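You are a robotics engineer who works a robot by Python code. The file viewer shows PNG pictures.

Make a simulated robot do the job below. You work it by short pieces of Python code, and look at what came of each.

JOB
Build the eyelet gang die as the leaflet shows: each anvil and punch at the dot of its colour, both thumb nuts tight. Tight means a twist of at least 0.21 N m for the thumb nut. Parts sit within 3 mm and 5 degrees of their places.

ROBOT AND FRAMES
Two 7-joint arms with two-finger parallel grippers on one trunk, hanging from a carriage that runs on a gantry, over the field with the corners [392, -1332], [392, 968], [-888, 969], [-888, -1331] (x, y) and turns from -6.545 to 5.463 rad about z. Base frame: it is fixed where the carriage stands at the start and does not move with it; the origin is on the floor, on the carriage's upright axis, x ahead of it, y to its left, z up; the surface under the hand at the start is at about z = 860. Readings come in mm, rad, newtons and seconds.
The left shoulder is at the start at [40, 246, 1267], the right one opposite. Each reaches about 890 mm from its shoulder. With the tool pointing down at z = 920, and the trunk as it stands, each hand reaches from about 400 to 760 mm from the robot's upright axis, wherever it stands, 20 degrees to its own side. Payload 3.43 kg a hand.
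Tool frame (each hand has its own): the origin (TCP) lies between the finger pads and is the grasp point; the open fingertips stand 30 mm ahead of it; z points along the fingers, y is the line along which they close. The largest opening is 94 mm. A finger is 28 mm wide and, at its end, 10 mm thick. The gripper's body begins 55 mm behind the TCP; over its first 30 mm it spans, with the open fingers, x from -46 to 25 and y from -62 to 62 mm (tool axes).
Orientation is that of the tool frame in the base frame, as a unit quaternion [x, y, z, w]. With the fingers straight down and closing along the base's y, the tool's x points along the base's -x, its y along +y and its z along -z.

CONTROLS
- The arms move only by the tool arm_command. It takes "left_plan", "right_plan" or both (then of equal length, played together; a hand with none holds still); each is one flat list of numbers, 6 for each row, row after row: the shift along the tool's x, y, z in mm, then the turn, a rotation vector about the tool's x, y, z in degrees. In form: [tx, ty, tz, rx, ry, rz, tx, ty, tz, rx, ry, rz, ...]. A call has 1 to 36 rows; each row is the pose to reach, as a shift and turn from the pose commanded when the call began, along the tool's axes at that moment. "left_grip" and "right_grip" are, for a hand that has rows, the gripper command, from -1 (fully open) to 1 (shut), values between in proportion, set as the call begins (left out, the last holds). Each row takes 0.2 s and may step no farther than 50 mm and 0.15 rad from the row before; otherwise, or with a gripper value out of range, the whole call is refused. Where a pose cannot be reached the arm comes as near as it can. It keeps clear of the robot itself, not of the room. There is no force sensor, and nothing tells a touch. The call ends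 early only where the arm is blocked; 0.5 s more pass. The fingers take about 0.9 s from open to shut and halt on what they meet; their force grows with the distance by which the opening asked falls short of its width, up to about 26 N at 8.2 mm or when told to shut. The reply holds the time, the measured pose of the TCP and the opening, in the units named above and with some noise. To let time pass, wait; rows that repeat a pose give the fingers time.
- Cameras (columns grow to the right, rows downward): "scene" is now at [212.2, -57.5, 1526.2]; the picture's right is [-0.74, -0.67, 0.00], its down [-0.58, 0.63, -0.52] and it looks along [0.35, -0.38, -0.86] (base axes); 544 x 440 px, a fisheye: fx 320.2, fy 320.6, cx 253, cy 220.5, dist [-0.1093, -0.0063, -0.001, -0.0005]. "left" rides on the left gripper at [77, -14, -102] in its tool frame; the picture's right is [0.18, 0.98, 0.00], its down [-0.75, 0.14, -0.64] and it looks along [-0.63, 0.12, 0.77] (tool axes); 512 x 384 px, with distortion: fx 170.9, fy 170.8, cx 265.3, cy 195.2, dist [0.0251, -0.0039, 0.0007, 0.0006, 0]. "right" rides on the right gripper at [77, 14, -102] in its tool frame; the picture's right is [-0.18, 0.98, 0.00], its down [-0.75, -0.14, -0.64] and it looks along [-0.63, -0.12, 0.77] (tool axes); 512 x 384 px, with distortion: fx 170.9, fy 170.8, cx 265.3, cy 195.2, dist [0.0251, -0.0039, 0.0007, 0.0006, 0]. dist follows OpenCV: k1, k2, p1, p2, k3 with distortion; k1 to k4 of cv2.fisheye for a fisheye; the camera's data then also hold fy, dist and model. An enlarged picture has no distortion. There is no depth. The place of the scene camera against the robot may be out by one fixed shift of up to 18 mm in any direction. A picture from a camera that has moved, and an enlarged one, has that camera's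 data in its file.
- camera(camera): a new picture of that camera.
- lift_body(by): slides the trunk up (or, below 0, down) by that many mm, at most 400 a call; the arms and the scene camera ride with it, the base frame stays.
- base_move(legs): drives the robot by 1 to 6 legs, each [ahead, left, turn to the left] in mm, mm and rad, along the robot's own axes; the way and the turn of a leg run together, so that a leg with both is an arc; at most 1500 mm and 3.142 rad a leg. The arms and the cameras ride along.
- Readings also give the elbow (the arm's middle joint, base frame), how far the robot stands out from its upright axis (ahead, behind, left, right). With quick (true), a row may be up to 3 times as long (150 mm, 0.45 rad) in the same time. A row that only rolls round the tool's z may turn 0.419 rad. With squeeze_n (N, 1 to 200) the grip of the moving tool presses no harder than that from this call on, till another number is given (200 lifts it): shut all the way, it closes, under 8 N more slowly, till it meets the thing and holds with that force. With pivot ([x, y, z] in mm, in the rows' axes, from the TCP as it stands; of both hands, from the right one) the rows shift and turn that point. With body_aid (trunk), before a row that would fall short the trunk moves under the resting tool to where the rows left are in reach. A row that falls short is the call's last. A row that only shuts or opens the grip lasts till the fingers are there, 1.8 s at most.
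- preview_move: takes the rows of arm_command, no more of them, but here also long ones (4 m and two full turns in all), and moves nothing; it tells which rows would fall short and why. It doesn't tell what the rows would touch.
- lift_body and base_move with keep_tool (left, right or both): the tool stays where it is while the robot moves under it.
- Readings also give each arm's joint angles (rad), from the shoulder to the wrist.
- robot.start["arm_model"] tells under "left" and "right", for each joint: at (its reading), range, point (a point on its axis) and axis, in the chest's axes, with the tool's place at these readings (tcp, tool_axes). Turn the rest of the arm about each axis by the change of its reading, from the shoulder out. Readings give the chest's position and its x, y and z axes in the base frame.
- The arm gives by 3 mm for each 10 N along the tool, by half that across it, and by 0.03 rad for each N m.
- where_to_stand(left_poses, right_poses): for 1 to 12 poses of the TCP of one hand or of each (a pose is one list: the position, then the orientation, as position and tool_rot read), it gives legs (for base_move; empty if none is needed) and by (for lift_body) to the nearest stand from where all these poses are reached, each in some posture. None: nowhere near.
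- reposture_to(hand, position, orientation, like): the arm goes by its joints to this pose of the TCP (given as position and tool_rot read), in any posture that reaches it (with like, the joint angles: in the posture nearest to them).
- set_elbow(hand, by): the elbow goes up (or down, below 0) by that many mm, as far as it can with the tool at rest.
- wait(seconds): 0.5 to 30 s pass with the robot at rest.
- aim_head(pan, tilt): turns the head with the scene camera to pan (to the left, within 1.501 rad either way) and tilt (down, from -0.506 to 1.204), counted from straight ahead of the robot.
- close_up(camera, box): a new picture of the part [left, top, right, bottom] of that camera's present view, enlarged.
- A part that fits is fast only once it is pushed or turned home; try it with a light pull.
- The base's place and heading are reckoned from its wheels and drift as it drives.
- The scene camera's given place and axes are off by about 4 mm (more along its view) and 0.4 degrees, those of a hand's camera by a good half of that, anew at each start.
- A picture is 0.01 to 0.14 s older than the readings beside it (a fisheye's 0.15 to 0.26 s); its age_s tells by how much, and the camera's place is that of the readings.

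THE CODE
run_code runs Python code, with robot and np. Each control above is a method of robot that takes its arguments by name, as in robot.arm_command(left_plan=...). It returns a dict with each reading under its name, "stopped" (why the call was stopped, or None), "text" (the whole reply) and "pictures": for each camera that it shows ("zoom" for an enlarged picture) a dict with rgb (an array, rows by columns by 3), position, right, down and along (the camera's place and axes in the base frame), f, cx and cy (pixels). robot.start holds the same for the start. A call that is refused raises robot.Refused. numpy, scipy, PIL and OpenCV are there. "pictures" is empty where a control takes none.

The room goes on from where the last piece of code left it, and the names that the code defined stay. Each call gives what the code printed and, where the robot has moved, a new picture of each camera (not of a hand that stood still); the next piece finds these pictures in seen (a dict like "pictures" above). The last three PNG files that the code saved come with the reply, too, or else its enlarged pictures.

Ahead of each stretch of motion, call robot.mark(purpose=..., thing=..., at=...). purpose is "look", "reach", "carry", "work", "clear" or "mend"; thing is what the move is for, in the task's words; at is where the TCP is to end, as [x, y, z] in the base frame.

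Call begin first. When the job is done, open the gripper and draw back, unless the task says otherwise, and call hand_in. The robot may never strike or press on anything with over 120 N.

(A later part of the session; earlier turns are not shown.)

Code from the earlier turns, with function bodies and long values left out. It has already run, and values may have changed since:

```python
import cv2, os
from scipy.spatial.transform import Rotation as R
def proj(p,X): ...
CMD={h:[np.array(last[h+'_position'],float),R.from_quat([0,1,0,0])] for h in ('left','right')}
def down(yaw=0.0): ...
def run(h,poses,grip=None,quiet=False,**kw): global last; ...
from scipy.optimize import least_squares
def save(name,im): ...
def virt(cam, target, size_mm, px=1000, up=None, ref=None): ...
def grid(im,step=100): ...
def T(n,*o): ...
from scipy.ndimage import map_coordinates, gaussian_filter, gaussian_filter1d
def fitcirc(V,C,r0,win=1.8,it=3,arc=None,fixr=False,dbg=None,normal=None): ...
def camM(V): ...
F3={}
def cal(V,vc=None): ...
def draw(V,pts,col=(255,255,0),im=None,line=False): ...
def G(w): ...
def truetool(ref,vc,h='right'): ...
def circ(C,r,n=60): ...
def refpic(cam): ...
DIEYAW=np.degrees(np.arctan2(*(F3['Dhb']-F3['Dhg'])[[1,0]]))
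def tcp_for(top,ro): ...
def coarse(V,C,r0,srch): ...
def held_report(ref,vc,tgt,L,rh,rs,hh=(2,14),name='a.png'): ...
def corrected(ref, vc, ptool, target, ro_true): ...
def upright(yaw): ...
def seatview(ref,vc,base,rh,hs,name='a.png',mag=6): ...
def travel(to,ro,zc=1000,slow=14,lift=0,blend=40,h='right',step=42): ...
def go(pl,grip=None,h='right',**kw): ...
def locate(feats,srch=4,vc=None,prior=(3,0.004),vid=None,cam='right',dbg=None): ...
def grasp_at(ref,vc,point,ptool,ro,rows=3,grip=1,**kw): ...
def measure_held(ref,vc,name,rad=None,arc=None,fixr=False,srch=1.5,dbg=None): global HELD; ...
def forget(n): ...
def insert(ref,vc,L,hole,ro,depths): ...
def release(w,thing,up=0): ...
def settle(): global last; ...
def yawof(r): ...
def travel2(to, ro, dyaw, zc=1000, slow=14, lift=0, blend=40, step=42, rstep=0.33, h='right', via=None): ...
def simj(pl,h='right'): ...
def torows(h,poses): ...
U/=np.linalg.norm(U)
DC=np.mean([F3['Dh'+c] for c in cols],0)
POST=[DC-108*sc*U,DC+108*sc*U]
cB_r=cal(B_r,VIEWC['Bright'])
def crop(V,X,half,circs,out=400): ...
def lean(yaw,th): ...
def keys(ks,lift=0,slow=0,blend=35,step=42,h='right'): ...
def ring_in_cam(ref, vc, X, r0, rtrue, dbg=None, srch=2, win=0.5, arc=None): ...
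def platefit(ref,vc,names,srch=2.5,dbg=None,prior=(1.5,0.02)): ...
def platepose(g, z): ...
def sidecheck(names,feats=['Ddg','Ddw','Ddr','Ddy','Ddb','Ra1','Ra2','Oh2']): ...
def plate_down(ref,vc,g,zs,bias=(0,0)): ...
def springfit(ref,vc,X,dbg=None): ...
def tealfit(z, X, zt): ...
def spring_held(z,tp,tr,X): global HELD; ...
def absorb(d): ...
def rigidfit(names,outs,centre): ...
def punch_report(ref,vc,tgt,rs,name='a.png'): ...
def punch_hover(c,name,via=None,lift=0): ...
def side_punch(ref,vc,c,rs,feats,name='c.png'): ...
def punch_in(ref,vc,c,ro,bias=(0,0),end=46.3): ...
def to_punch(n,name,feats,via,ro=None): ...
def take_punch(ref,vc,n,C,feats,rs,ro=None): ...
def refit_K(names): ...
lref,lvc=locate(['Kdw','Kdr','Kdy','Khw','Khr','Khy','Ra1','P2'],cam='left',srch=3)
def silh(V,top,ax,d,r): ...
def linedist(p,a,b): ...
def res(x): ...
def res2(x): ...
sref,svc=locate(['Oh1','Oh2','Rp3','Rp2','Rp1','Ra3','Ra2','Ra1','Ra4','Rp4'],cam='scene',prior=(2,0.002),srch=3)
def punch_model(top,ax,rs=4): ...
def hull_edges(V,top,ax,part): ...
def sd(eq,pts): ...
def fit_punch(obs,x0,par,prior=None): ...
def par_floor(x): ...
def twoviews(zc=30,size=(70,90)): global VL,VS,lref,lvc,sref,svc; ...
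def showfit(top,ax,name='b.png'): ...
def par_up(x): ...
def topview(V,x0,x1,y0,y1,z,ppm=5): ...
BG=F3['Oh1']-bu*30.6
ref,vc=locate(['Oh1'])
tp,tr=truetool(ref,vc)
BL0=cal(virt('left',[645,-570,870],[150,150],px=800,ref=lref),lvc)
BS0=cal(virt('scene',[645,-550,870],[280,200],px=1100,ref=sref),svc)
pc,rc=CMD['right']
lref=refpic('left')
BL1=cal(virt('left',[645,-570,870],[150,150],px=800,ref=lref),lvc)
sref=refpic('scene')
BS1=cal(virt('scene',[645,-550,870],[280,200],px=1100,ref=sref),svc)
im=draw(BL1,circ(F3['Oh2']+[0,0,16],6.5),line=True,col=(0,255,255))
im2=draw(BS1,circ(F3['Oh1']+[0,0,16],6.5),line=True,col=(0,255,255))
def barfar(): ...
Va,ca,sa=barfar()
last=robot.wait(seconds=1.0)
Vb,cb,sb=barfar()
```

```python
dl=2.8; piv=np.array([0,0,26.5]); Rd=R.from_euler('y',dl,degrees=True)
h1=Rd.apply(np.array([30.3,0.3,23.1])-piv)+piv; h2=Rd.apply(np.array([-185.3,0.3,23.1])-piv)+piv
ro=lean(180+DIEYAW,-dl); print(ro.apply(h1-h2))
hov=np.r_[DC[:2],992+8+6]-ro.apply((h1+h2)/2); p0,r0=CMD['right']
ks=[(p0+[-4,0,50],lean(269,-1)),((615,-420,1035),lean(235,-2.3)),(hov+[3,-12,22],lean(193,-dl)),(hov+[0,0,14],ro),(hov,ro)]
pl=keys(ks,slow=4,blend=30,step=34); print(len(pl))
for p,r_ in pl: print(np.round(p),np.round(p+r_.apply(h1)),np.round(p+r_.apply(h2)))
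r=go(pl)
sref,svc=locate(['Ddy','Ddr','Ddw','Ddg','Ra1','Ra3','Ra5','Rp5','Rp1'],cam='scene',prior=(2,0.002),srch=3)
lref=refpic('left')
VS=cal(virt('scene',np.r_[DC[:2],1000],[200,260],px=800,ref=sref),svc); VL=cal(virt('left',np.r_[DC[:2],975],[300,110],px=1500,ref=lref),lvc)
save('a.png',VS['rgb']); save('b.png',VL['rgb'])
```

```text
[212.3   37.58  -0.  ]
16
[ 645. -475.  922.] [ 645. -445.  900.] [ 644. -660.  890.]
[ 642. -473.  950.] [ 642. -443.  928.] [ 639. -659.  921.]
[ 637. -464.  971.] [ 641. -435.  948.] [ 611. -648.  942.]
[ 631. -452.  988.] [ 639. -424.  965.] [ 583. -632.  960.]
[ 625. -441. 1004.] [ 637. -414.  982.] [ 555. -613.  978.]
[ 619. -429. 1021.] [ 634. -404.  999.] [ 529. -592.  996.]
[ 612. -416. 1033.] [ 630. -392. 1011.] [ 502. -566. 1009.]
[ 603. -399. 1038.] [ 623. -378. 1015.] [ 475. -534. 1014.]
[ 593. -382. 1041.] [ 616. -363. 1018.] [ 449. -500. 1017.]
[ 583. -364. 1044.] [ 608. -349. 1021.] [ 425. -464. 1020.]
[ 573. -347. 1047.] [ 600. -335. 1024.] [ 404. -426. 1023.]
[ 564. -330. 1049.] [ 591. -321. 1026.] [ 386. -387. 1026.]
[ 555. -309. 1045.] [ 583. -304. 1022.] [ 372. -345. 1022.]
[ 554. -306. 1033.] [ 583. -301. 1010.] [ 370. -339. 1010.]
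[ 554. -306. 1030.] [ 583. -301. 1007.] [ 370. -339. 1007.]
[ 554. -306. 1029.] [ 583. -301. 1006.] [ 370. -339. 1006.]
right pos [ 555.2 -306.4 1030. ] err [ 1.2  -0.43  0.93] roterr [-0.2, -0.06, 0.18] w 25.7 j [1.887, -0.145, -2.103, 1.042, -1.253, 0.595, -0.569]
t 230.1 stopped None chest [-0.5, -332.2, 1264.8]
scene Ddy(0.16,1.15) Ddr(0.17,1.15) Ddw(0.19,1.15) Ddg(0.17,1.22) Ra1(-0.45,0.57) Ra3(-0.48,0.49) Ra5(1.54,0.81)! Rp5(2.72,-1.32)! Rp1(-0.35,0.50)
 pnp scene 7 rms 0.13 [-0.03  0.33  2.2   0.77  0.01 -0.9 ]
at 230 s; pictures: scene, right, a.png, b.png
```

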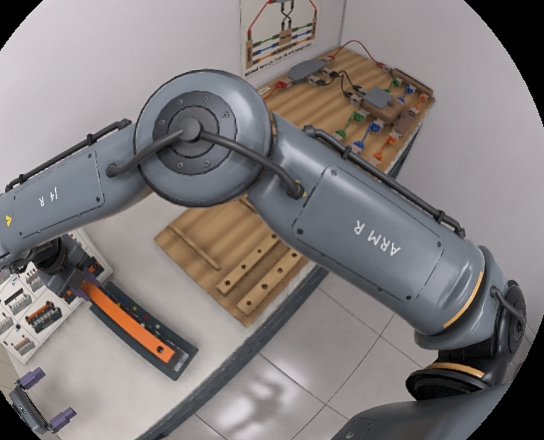

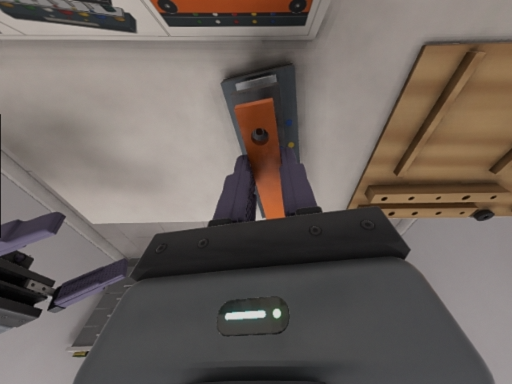

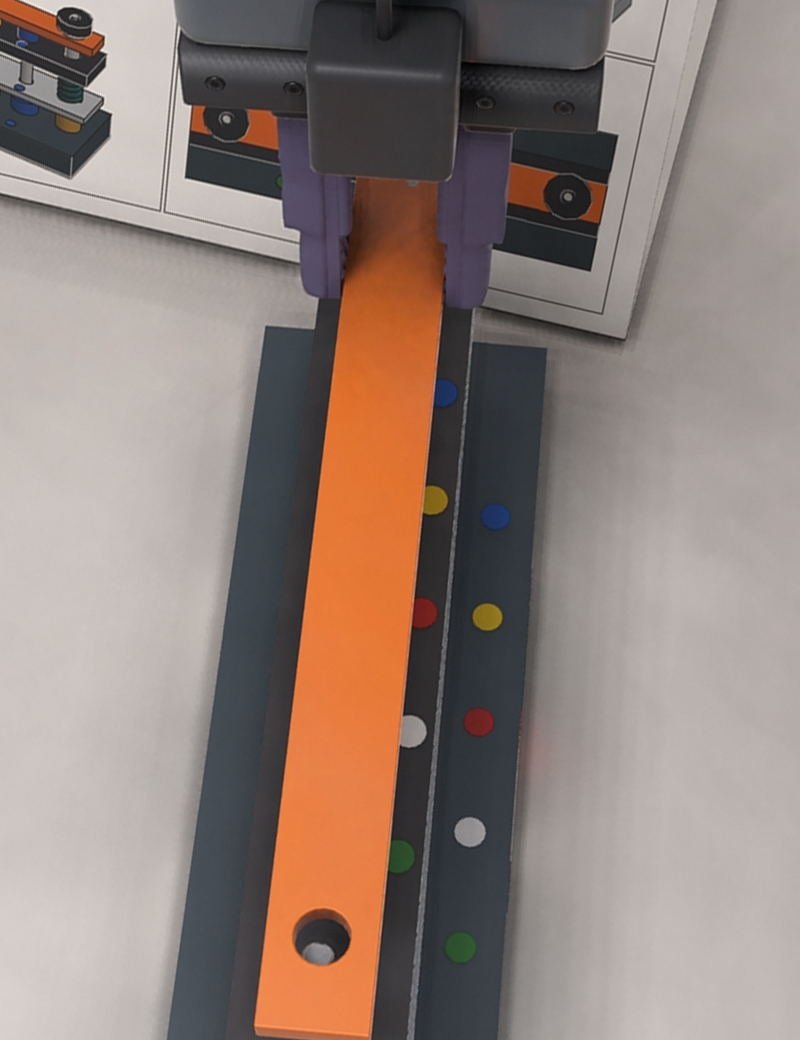

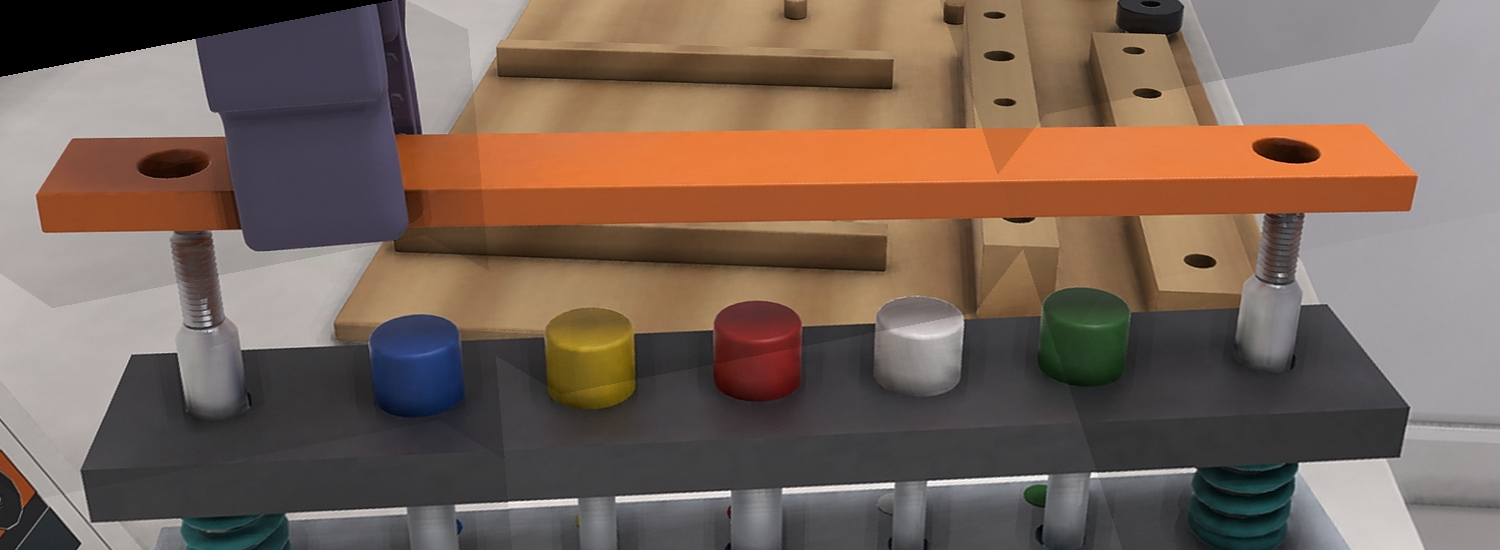

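```python
def holeray(V,X,r0=6.5,srch=2.5,dbg=None):
    C,r_,inl=fitcirc(V,coarse(V,X,r0,srch),r0,win=0.8,dbg=dbg); uv=proj(V,C).ravel(); print('   ',C-X,'r %.2f inl %.2f'%(r_,inl)); return (V,uv[0],uv[1])
def barmeasure(z1,z2,lfe=['Ra1','Ra4','Ra5','Rp3','Rp4','Rp5'],save_to='a.png'):
    global sref,svc,lref,lvc,ref,vc
    sref,svc=locate(['Ddb','Ddy','Ddr','Ddw','Ddg','Ra1','Ra2','Ra3','Rp1','Rp2'],cam='scene',prior=(2,0.002),srch=3)
    lref,lvc=locate(lfe,cam='left',srch=3,prior=(1.5,0.002))
    ref,vc=locate(['Ddb','Ddy','Rp1','Ra1','Rp2'])
    X1=np.r_[POST[0][:2],z1]; X2=np.r_[POST[1][:2],z2]; ims=[]; dbg=[]
    A=cal(virt('scene',X1,50,px=450,ref=sref),svc); B=cal(virt('left',X1-[0,0,10],50,px=450,ref=lref),lvc)
    C=cal(virt('right',X2,50,px=450,ref=ref,up=U),vc); D=cal(virt('left',X2-[0,0,10],50,px=450,ref=lref),lvc)
    for V,X in ((A,X1),(B,X1),(C,X2),(D,X2)):
        im=draw(V,circ(X,6.5),line=True,col=(0,255,255)); im=draw(V,circ(np.r_[X[:2],991.85],3),im=im,line=True); im=draw(V,circ(np.r_[X[:2],971.5],4),im=im,line=True); im=draw(V,circ(np.r_[X[:2],953.5],6),im=im,line=True)
        ims.append(grid(im))
    save(save_to,np.hstack(ims)); return A,B,C,D
A,B,C,D=barmeasure(1002,1007)
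```

```text
scene Ddb(0.23,1.11) Ddy(0.19,1.11) Ddr(0.14,1.10) Ddw(0.17,1.14) Ddg(0.19,1.17) Ra1(-0.45,0.57) Ra2(-0.47,0.52) Ra3(-0.48,0.48) Rp1(-0.36,0.50) Rp2(-0.32,0.50)
 pnp scene 10 rms 0.12 [ 0.06  0.38  2.08  0.89 -0.12 -0.79]
left Ra1(-0.38,2.13) Ra4(-0.28,2.17) Ra5(-0.22,2.08)! Rp3(-0.43,2.35)! Rp4(-0.45,2.44)! Rp5(-0.27,2.77)!
 pnp left 2 rms 0.09 [-0.33 -1.1  -0.14  0.11 -0.07  0.2 ]
right Ddb(-1.83,1.89) Ddy(-1.67,1.96) Rp1(-0.52,3.74) Ra1(0.81,-2.63)! Rp2(-0.32,4.69)
 pnp right 4 rms 0.07 [ 0.61 -0.74 -2.51  0.42  3.67  1.78]
 tool [ 556.27 -307.07 1030.39] dev [ 2.28 -1.1   1.32] tilt [-0.22 -0.02  0.07]
at 230 s; pictures: a.png
```

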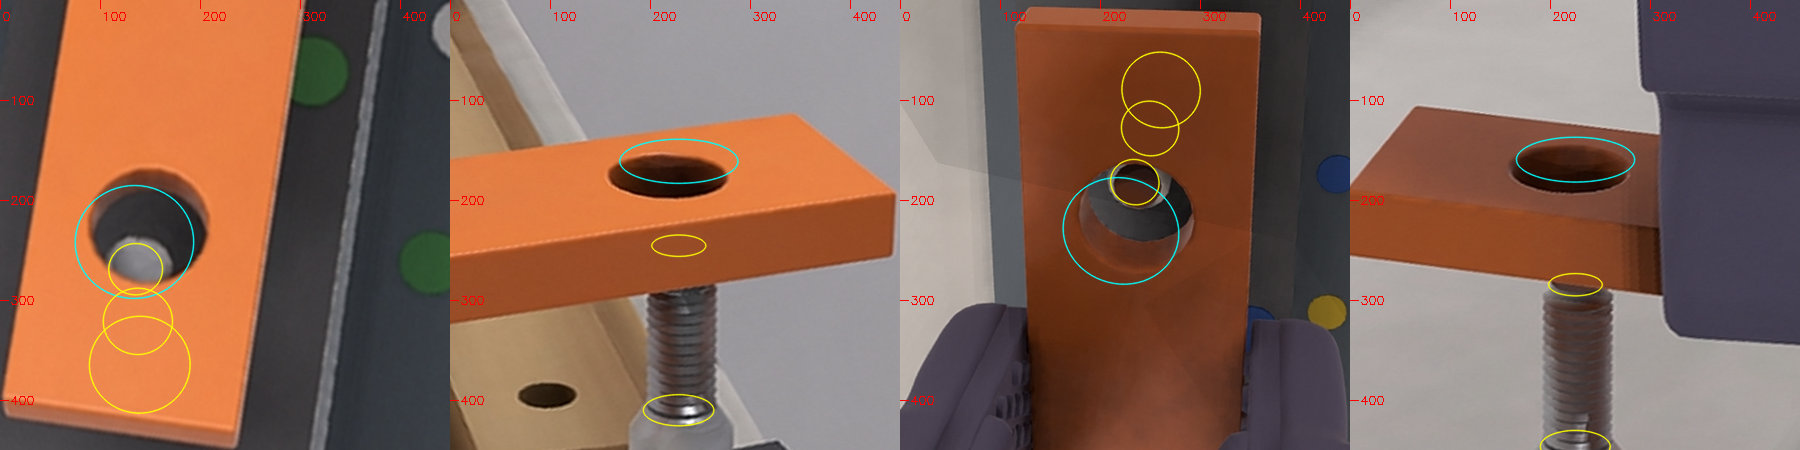

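```python
Vn=np.cross([0,0,1.],U)
def rel(X,i): d=X-np.r_[POST[i][:2],0]; return np.round([d@U,d@Vn,X[2]],2)
H1=T('h1',(A,149-3,226+2),(B,218-3,176)); H2=T('h2',(C,237-1.5,219-1),(D,220-3,168))
print(rel(H1,0),rel(H2,1),np.linalg.norm(H1-H2))
tp,tr=truetool(ref,vc); print(tr.inv().apply(H1-tp),tr.inv().apply(H2-tp))
```

```text
h1 [ 372.11 -339.24 1000.29] [0.5, 0.5]
h2 [ 584.08 -302.45 1005.26] [0.2, 0.2]
[   1.76   -0.76 1000.29] [   1.1    -1.48 1005.26] 215.18922493914363
[-185.24   -0.76   39.25] [29.38  0.24 23.72]
at 230 s; pictures: none, as the robot has not moved
```

```python
pc,rc=CMD['right']; M_=(H1+H2)/2; mt=tr.inv().apply(M_-tp); cur=pc+rc.apply(mt)
pl=[]
for k,(z,pit) in enumerate([(1003.5,1.0),(1001,1.45),(996,1.5),(989,1.55),(983,1.6),(979,1.65),(977,1.7),(976.2,1.75)]):
    dR=R.from_rotvec(np.radians(pit)*Vn)*R.from_euler('z',0.16,degrees=True); rn=dR*rc
    tgt=cur+(-1.1*U+0.95*Vn)+[0,0,z-M_[2]+0.4]; pl.append((tgt-rn.apply(mt),rn))
print((pl[0][1]*rc.inv()).apply(H1-H2))
r=go(pl)
A,B,C,D=barmeasure(976,976)
VL=cal(virt('left',np.r_[DC[:2],965],[300,90],px=1500,ref=lref),lvc); save('b.png',VL['rgb'])
```

```text
[-211.91  -37.39   -1.21]
right pos [ 555.7 -305.6  999.8] err [ 2.2  -0.73 -0.65] roterr [-0.21, 0.38, -0.09] w 25.7 j [1.827, -0.178, -2.14, 0.977, -1.241, 0.618, -0.593]
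t 232.0 stopped None chest [-0.1, -332.2, 1264.8]
scene Ddb(0.25,1.40) Ddy(0.19,1.42) Ddr(0.17,1.43) Ddw(0.21,1.45) Ddg(0.34,1.48) Ra1(-0.29,0.90) Ra2(-0.31,0.89) Ra3(-0.31,0.90) Rp1(-0.24,0.82) Rp2(-0.27,0.87)
 pnp scene 10 rms 0.14 [ 0.3   0.27  1.86  1.05  0.06 -0.66]
left Ra1(-1.81,2.70)! Ra4(-0.56,2.86) Ra5(-0.49,3.11)! Rp3(-0.88,3.34)! Rp4(-0.78,3.34) Rp5(-0.76,3.81)!
 pnp left 2 rms 0.06 [-0.37 -0.48 -0.48  0.86 -0.38 -0.24]
right Ddb(-0.44,0.98) Ddy(-0.07,0.93)! Rp1(1.59,3.06) Ra1(-1.31,4.39)! Rp2(1.62,3.83)
 pnp right 3 rms 0.06 [ 0.39  0.3  -2.31 -0.46  0.56  1.68]
 tool [ 554.85 -305.32 1002.36] dev [ 1.35 -0.45  1.91] tilt [-0.09  0.03 -0.05]
at 232 s; pictures: scene, right, a.png, b.png
```

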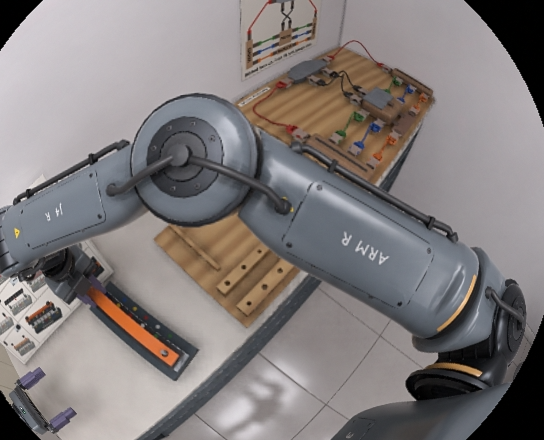

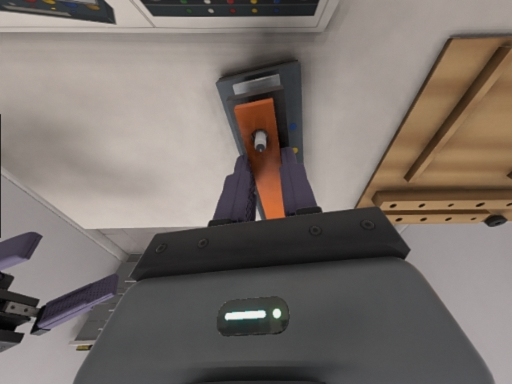

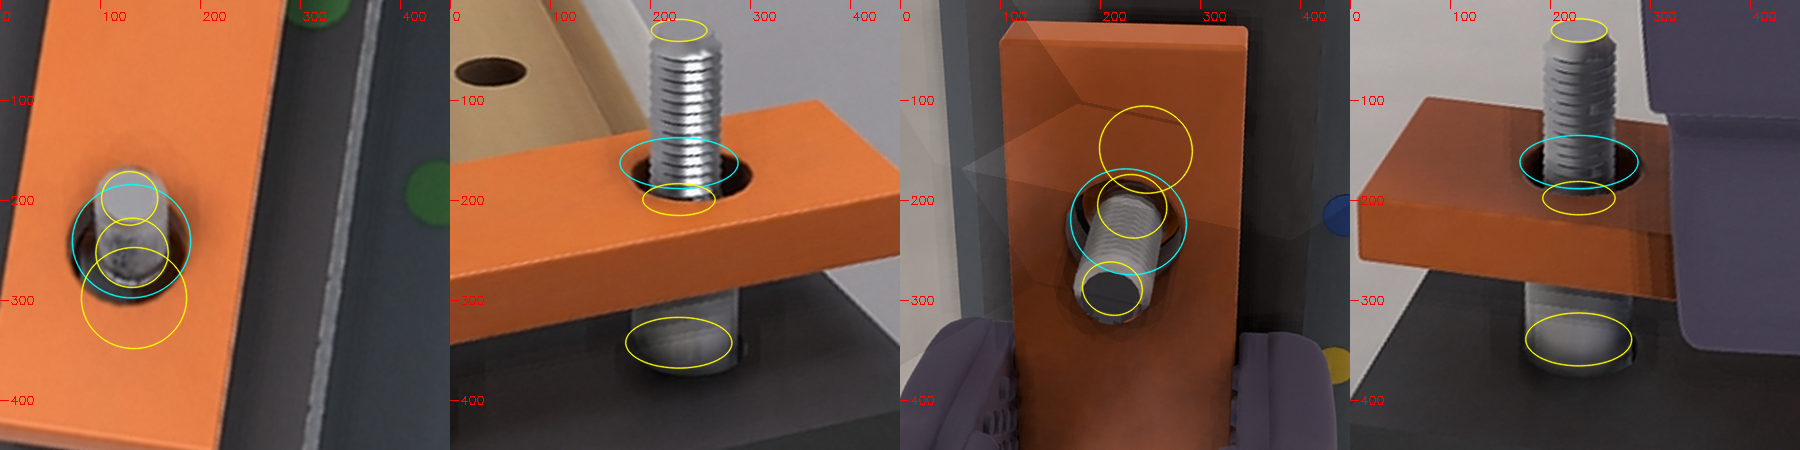

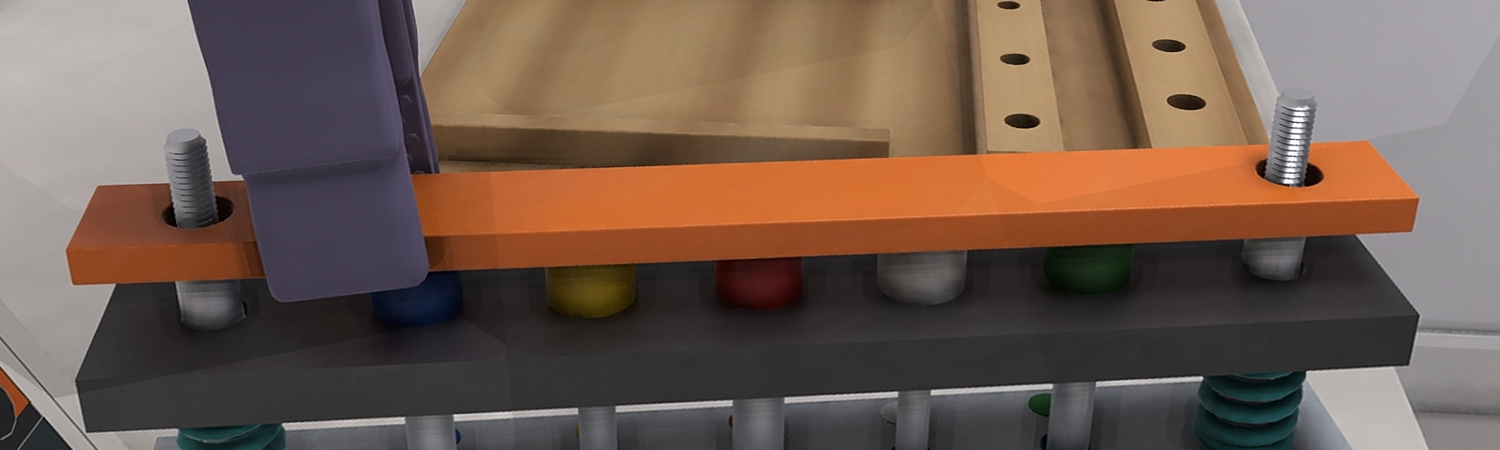

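```python
release(44,'orange bar')
lref,lvc=locate(['Ra4','Ra5','Rp3','Rp4','Rp5','Ra3'],cam='left',srch=3,prior=(1.5,0.002))
VL=cal(virt('left',np.r_[DC[:2],965],[300,90],px=1500,ref=lref),lvc); save('b.png',VL['rgb'])
VN=cal(virt('left',F3['nut1']-[0,20,5],[80,60],px=700,ref=lref),lvc)
t1=topview(cB_r,310,380,-885,-765,880.8,ppm=7.5)
save('a.png',np.hstack([VN['rgb'],t1[:525]]))
print(CMD['right'][0],last['right_joint angles'])
```

```text
left Ra4(-0.14,1.80) Ra5(-0.18,1.76)! Rp3(-0.34,1.93)! Rp4(-0.35,2.13)! Rp5(-0.31,2.32)! Ra3(-0.22,1.81)
 pnp left 2 rms 0.06 [-0.18 -0.42 -0.21  0.41 -0.04 -0.08]
[ 553.5  -304.87 1000.45] [1.826, -0.168, -2.128, 0.997, -1.232, 0.599, -0.581]
at 233 s; pictures: scene, right, b.png, a.png
```

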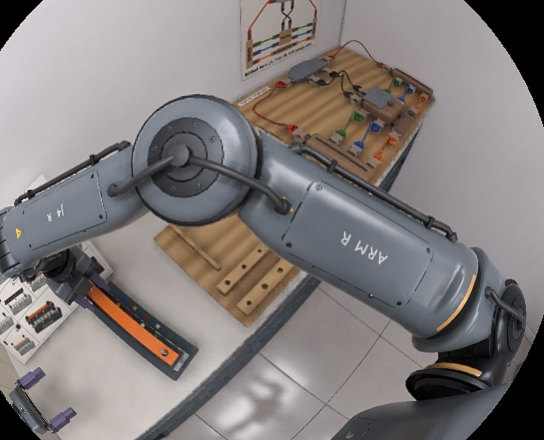

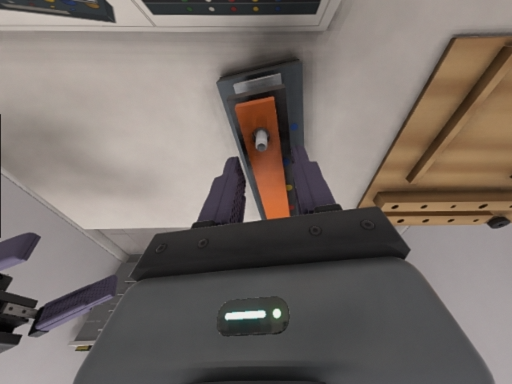

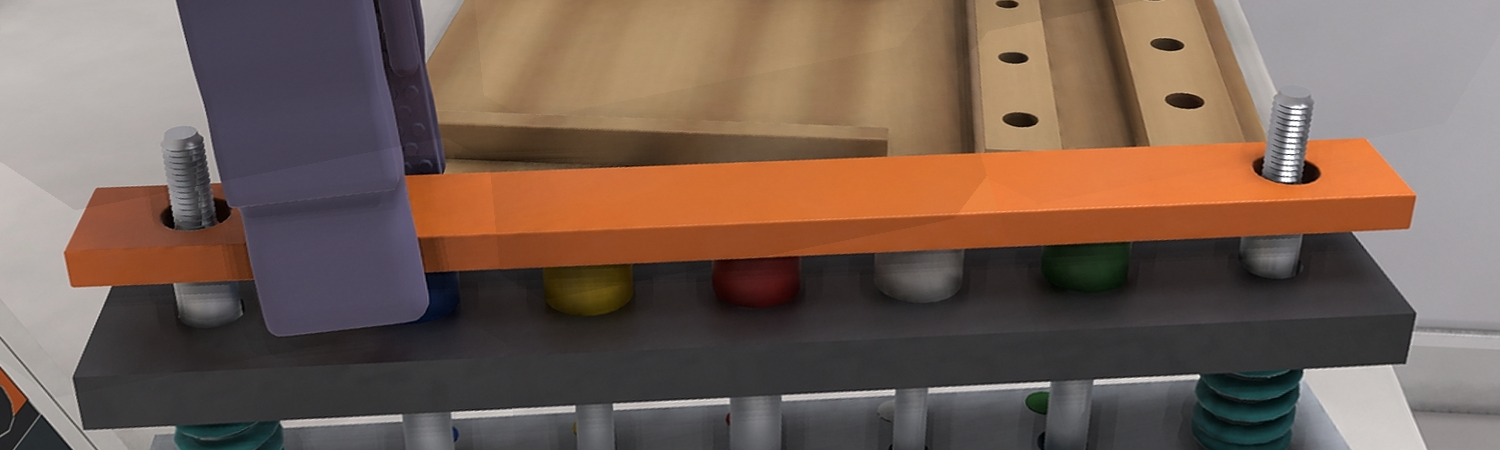

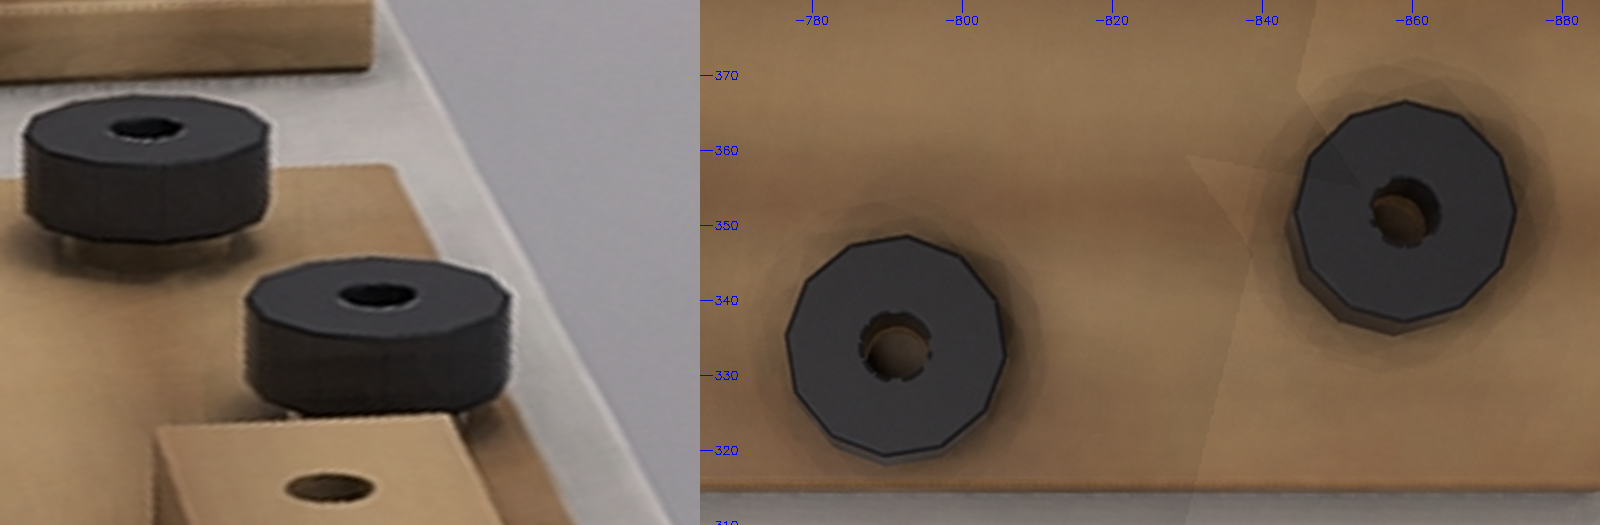

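```python
ro=down(250); p0,r0=CMD['right']; gp=F3['nut1']+[0,0,30-10.5]
ks=[(p0+[0,0,34],r0),((450,-540,1005),down(215)),(gp+[8,35,45],down(248)),(gp+[0,0,34],ro),(gp+[0,0,19],ro)]
pl=keys(ks,slow=5,blend=26); print(len(pl))
robot.mark(purpose='reach',thing='thumb nut',at=gp.tolist())
r=go(pl)
ref,vc=locate(['Ra5','Rp5','Ra4','Rp4'])
def nutfit(V,C0,a0,R0=14.7,dbg=None,skip=None,win=1.5):
    # twelve-sided top outline: centre and corner angle (deg)
    im=np.sqrt(cv2.GaussianBlur(V['rgb'].astype(np.float32),(0,0),1.0)+8)
    def poly(x,d=0):
        an=np.radians(x[2]+15+30*np.arange(12)); n=np.stack([np.cos(an),np.sin(an),0*an],1); t=np.stack([-np.sin(an),np.cos(an),0*an],1)
        return np.r_[x[:2],C0[2]]+n[:,None]*(R0*np.cos(np.radians(15))+d)+t[:,None]*np.linspace(-3,3,5)[None,:,None]
    an=np.radians(a0+30*np.arange(13)); return np.array(C0)+R0*np.stack([np.cos(an),np.sin(an),0*an],1)
def nutpoly(C,a0,R0=14.7):
    an=np.radians(a0+30*np.arange(13)); return np.array(C)+R0*np.stack([np.cos(an),np.sin(an),0*an],1)
V=cal(virt('right',F3['nut1'],60,px=800,ref=ref,up=ro.apply([1,0,0])),vc)
im=draw(V,nutpoly(F3['nut1'],-5),line=True,col=(0,255,255)); im=draw(V,circ(F3['nut1'],4.5),im=im,line=True)
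save('a.png',np.hstack([grid(V['rgb'].copy()),im]))
```

```text
18
right pos [ 335.7 -791.9  919.7] err [ 1.79 -0.87  0.42] roterr [0.16, -0.03, 0.05] w 43.7 j [1.977, 1.492, -2.253, 2.049, -1.309, -0.098, -2.265]
t 236.8 stopped None chest [-0.7, -333.0, 1260.0]
Rp5 not in view
Ra4 not in view
Rp4 not in view
right Ra5(-1.38,-1.18)
 pnp right 1 rms 0.00 [ 0.53 -1.44 -0.8   0.41  0.09  0.11]
 tool [ 335.22 -789.89  918.93] dev [ 1.31  1.15 -0.35] tilt [ 0.02 -0.02 -0.  ]
at 237 s; pictures: scene, right, a.png
```

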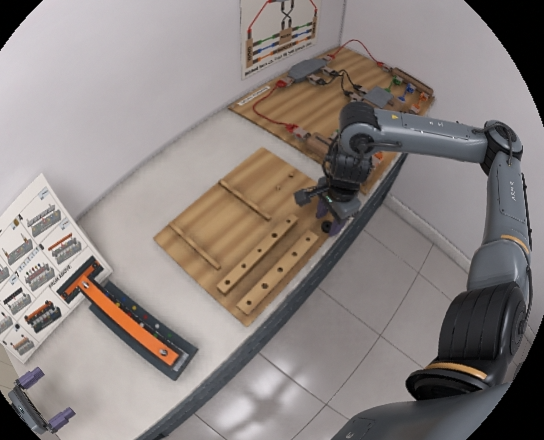

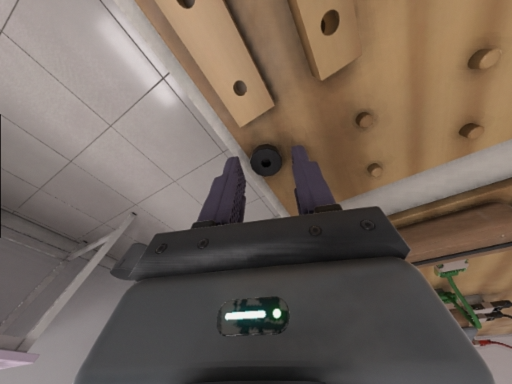

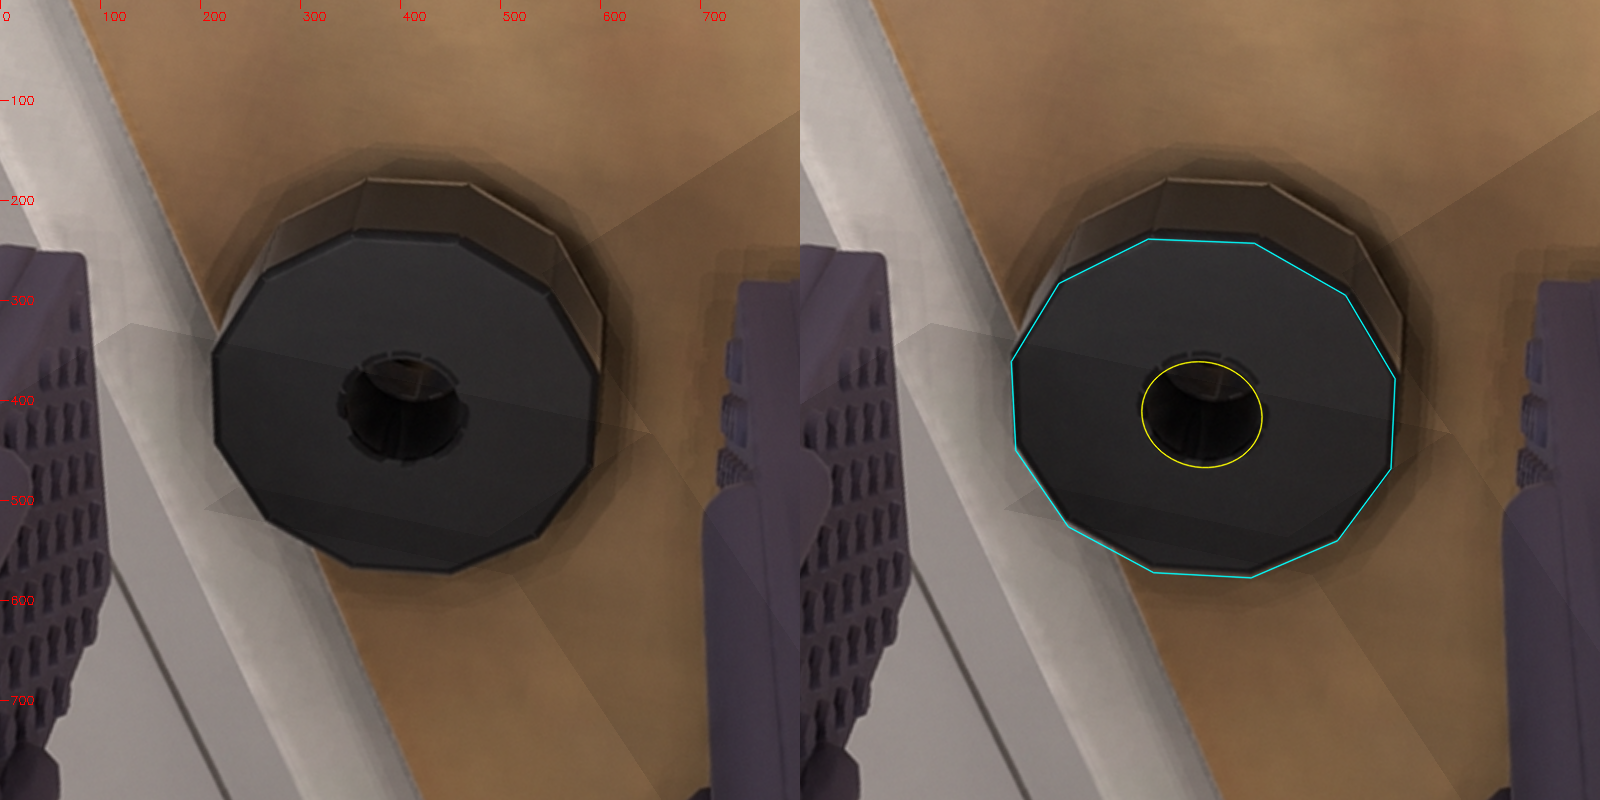

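```python
def nutfit(V,C0,a0,R0=14.75,win=1.2,fitz=False):
    # dark bevel line round the twelve-sided top: centre and corner angle (deg)
    g=cv2.GaussianBlur(V['rgb'].astype(np.float32).mean(2),(0,0),1.3); x=np.array([C0[0],C0[1],a0,R0])
    for it in range(3):
        an=np.radians(x[2]+15+30*np.arange(12)); n=np.stack([np.cos(an),np.sin(an),0*an],1); t=np.stack([-np.sin(an),np.cos(an),0*an],1)
        ds=np.arange(-(win if it==0 else 0.6),(win if it==0 else 0.6),0.04); P=[];I=[]
        for i in range(12):
            for s in (-2.6,-0.9,0.9,2.6):
                X=np.r_[x[:2],C0[2]]+n[i]*(x[3]*0.9659-0.25+ds[:,None])+t[i]*s; pr=0
                for e in (-0.5,0,0.5):
                    uv=proj(V,X+t[i]*e); pr=pr+map_coordinates(g,[uv[:,1],uv[:,0]],order=1,mode='nearest')
                k=pr.argmin()
                if 1<k<len(ds)-2: P.append(X[k,:2]); I.append(i)
        P=np.array(P); I=np.array(I)
        def f(y):
            an=np.radians(y[2]+15+30*I); return (P[:,0]-y[0])*np.cos(an)+(P[:,1]-y[1])*np.sin(an)-(y[3]*0.9659-0.25)
        so=least_squares(f,x,loss='cauchy',f_scale=0.1); x=so.x
    print(' nut',np.round(x[:2]-C0[:2],2),'angle %.1f R %.2f inl %d'%(x[2],x[3],(np.abs(so.fun)<0.15).sum()))
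    return np.r_[x[:2],C0[2]],x[2],x[3]
C,a,Rn=nutfit(V,F3['nut1'],-5)
NZ=19.5
pc,rc=corrected(ref,vc,np.array([0,0,NZ]),C,ro); p0=CMD['right'][0]; pc[:2]=p0[:2]+0.8*(pc-p0)[:2]
r=go([(pc+[0,0,h],rc) for h in (14,7,2,0)],grip=G(38))
ref,vc=locate(['Ra5','Rp5'],vc=vc)
V=cal(virt('right',F3['nut1'],60,px=800,ref=ref,up=ro.apply([1,0,0])),vc); C,a,Rn=nutfit(V,C,a)
tp,tr=truetool(ref,vc); print(tr.inv().apply(C-tp))
save('a.png',draw(V,nutpoly(C,a),line=True,col=(0,255,255)))
```

```text
nut [0.37 0.57] angle -5.9 R 14.86 inl 48
right pos [ 334.  -793.4  900.3] err [ 0.85 -1.9  -0.33] roterr [0.02, -0.02, 0.05] w 37.7 j [1.932, 1.484, -2.272, 2.03, -1.25, -0.12, -2.283]
t 237.9 stopped None chest [-0.7, -333.1, 1260.0]
Rp5 not in view
right Ra5(2.05,1.19)
 pnp right 1 rms 0.00 [-0.54  0.33  0.12 -0.08 -0.1  -0.07]
 tool [ 332.51 -791.51  900.75] dev [-0.65 -0.01  0.13] tilt [-0.    0.01 -0.  ]
 nut [0.11 0.22] angle -5.9 R 14.81 inl 47
[ 1.84  1.34 19.97]
at 238 s; pictures: scene, right, a.png
```

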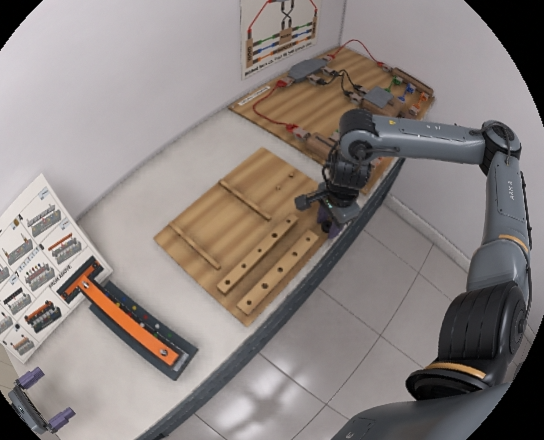

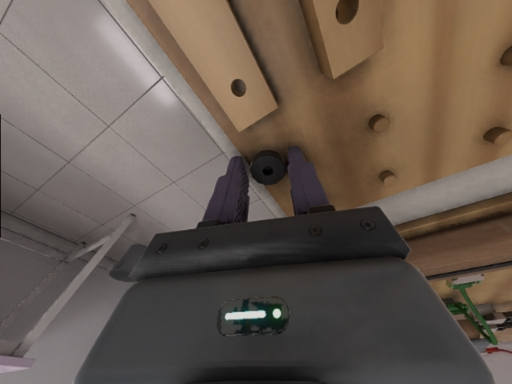

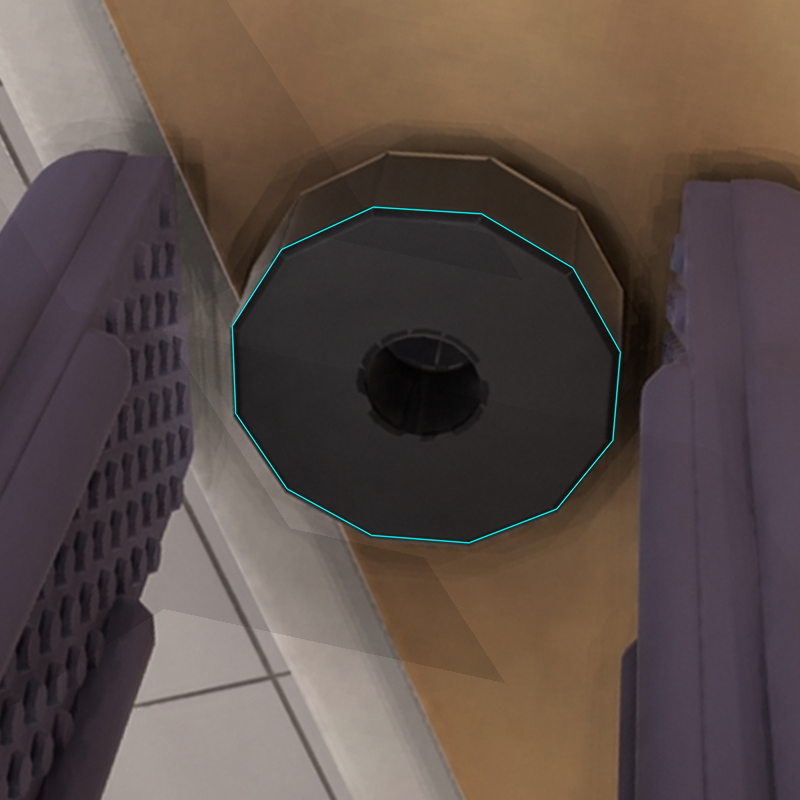

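```python
ro=down(249.3)
pc,rc=corrected(ref,vc,np.array([0,0,NZ]),C,ro); p0=CMD['right'][0]; pc[:2]=p0[:2]+0.8*(pc-p0)[:2]
r=run('right',[(pc,rc)],quiet=True)
ref,vc=locate(['Ra5'],vc=vc)
V=cal(virt('right',F3['nut1'],60,px=800,ref=ref,up=ro.apply([1,0,0])),vc); C,a,Rn=nutfit(V,C,a)
tp,tr=truetool(ref,vc); e=tr.inv().apply(C-tp); print(e)
r=run('right',[(pc+rc.apply([0.5*e[0],0,0]),rc)]*4,grip=1)
ref,vc=locate(['Ra5'],vc=vc)
V=cal(virt('right',F3['nut1'],60,px=800,ref=ref,up=ro.apply([1,0,0])),vc); C,a,Rn=nutfit(V,C,a)
tp,tr=truetool(ref,vc); e=tr.inv().apply(C-tp); print(e, tr.inv().apply([0,0,1.]))
save('a.png',draw(V,nutpoly(C,a),line=True,col=(0,255,255)))
```

```text
right Ra5(-0.38,-0.57)
 pnp right 1 rms 0.00 [-0.52 -0.23 -0.22  0.07 -0.11 -0.05]
 tool [ 334.37 -789.92  900.17] dev [-0.29  0.56  0.02] tilt [ 0.01  0.   -0.  ]
 nut [-0.34 -0.41] angle -6.1 R 14.91 inl 48
[-0.79 -0.04 19.39]
right pos [ 335.1 -791.9  900.1] err [ 0.58 -1.05 -0.05] roterr [0.25, 0.04, 0.24] w 28.0 j [1.927, 1.473, -2.274, 2.026, -1.241, -0.119, -2.267]
t 239.9 stopped None chest [-0.6, -333.1, 1260.0]
right Ra5(-0.60,-0.74)
 pnp right 1 rms 0.00 [-0.42 -1.02 -0.67  0.26 -0.1  -0.01]
 tool [ 334.78 -789.57  899.99] dev [ 0.27  1.28 -0.16] tilt [ 0.02 -0.   -0.  ]
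 nut [ 0.51 -0.26] angle -6.6 R 14.91 inl 34
[-1.34  0.26 19.21] [ 0.  0. -1.]
at 240 s; pictures: scene, right, a.png
```

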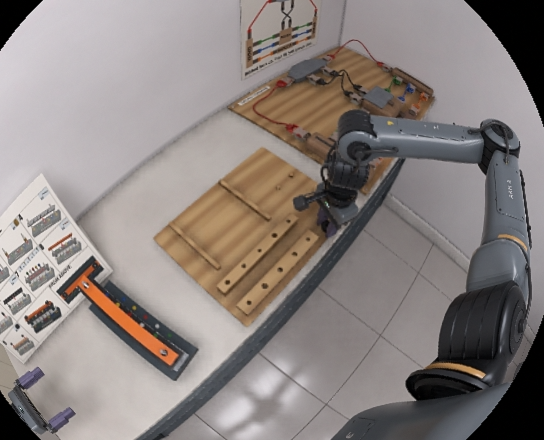

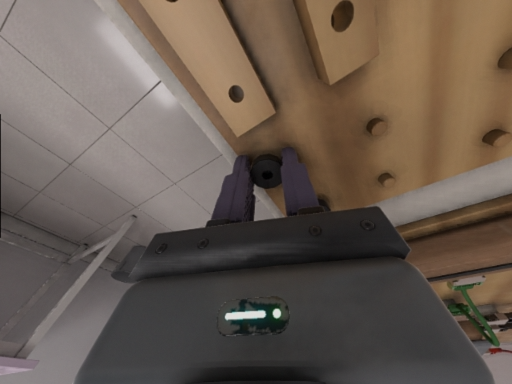

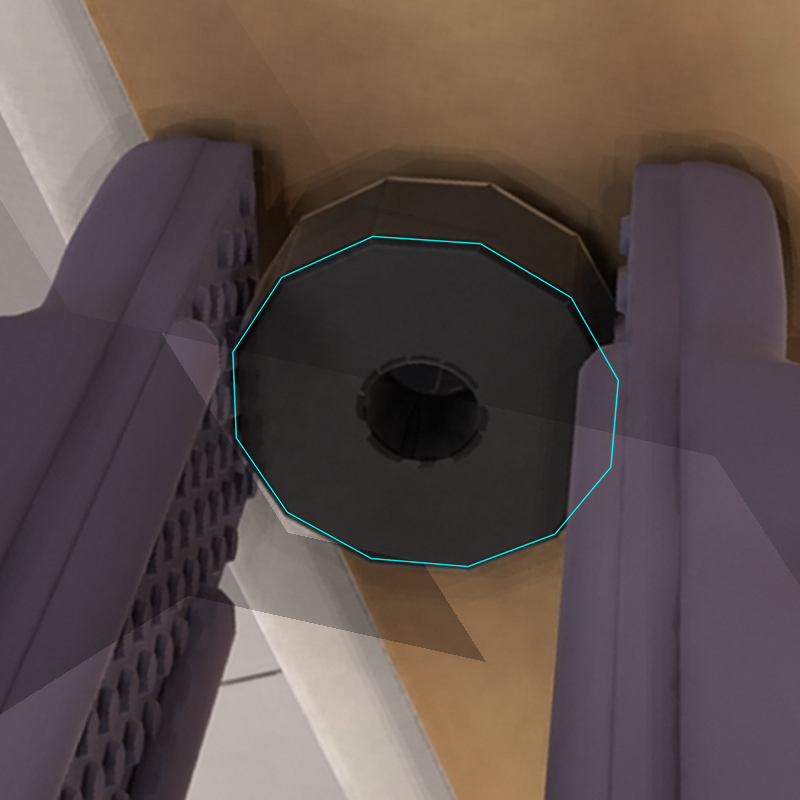

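```python
HELD=dict(top=np.array([-1.3,0.15,19.3]),ax=np.array([0,0,-1.]),r=15); NH=15.4
YAW=315; ro=down(YAW); p0,r0=CMD['right']; hov=tcp_for(F3['P2']+[0,0,NH+3.5],ro)
ks=[(p0+[3,6,42],r0),((450,-560,1010),down(282)),(hov+[-12,-40,20],down(YAW-2)),(hov+[0,0,15],ro),(hov,ro)]
pl=keys(ks,lift=12,slow=4,blend=26); print(len(pl))
for o in simj(pl)[::3]: print(o)
robot.mark(purpose='carry',thing='thumb nut',at=(hov-[0,0,8]).tolist())
r=go(pl)
ref=refpic('right')
V=cal(virt('right',F3['P2'],[200,160],px=1000,ref=ref,up=ro.apply([1,0,0]))); save('a.png',V['rgb'])
ref,vc=locate(['Ddb','Ddy','Ddr','Ddw','Ddg','Kdb','Kdy','Kdr','P1'])
```

```text
20
(array([ 334.52, -790.85,  906.15]), -111, np.float64(0.0), [1.53, 1.51, -1.82, 2.04, -1.31, -0.13, -2.27])
(array([ 350.91, -758.08,  950.23]), -107, np.float64(0.0), [1.94, 1.42, -2.12, 2.11, -1.38, -0.05, -2.18])
(array([ 402.53, -654.9 ,  981.37]), -92, np.float64(0.0), [2.04, 1.04, -2.2, 2.11, -1.27, 0.09, -2.1])
(array([ 454.64, -551.67, 1011.25]), -77, np.float64(0.0), [2.05, 0.68, -2.16, 1.97, -1.18, 0.24, -2.15])
(array([ 511.  , -448.07, 1030.41]), -62, np.float64(0.0), [2.04, 0.34, -2.14, 1.67, -1.12, 0.4, -2.33])
(array([ 566.86, -344.19, 1048.42]), -48, np.float64(0.0), [2.03, -0.04, -2.22, 1.24, -1.07, 0.64, -2.59])
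(array([ 581.68, -300.38, 1031.25]), -45, np.float64(0.1), [1.96, -0.2, -2.28, 1.02, -1.06, 0.72, -2.65])
right pos [ 581.9 -300.  1032.7] err [0.22 0.38 2.65] roterr [0.15, 0.06, -0.03] w 28.0 j [1.911, -0.199, -2.204, 0.967, -1.154, 0.665, -2.73]
t 244.2 stopped None chest [-0.7, -333.1, 1260.4]
P1 not in view
right Ddb(-4.04,2.65)! Ddy(-3.09,1.07)! Ddr(-1.54,-2.70)! Ddw(4.30,-3.17)! Ddg(-0.12,-0.17)! Kdb(0.23,-3.98)! Kdy(3.65,-3.47)! Kdr(0.88,-3.80)!
Traceback (most recent call last):
  File "code44", line 14, in locate
    ref=refpic(cam); o=look(cam,feats,ref=ref,vc=vc,srch=srch,vid=vid,dbg=dbg); vc=pnp(ref,o,prior=prior)
                                                                                   ~~~^^^^^^^^^^^^^^^^^^^
  File "code29", line 13, in pnp
    so=least_squares(f,np.zeros(6),loss='soft_l1',f_scale=2)
  File "code29", line 12, in f
    e,dist=geo(v); return np.concatenate([(e/(0.04+dist*0.00025)[:,None]).ravel(),v/([prior[0]]*3+[prior[1]*1000]*3)])
           ~~~^^^
  File "code29", line 10, in geo
    c=CAL[cam]+v; L=R.from_rotvec(c[3:]/1000).inv().apply((X-O)@M-c[:3]); dist=np.linalg.norm(L,axis=1); return L-D*dist[:,None],dist
                                                           ~^~
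ValueError: operands could not be broadcast together with shapes (0,) (3,)
at 244 s; pictures: scene, right, a.png
```

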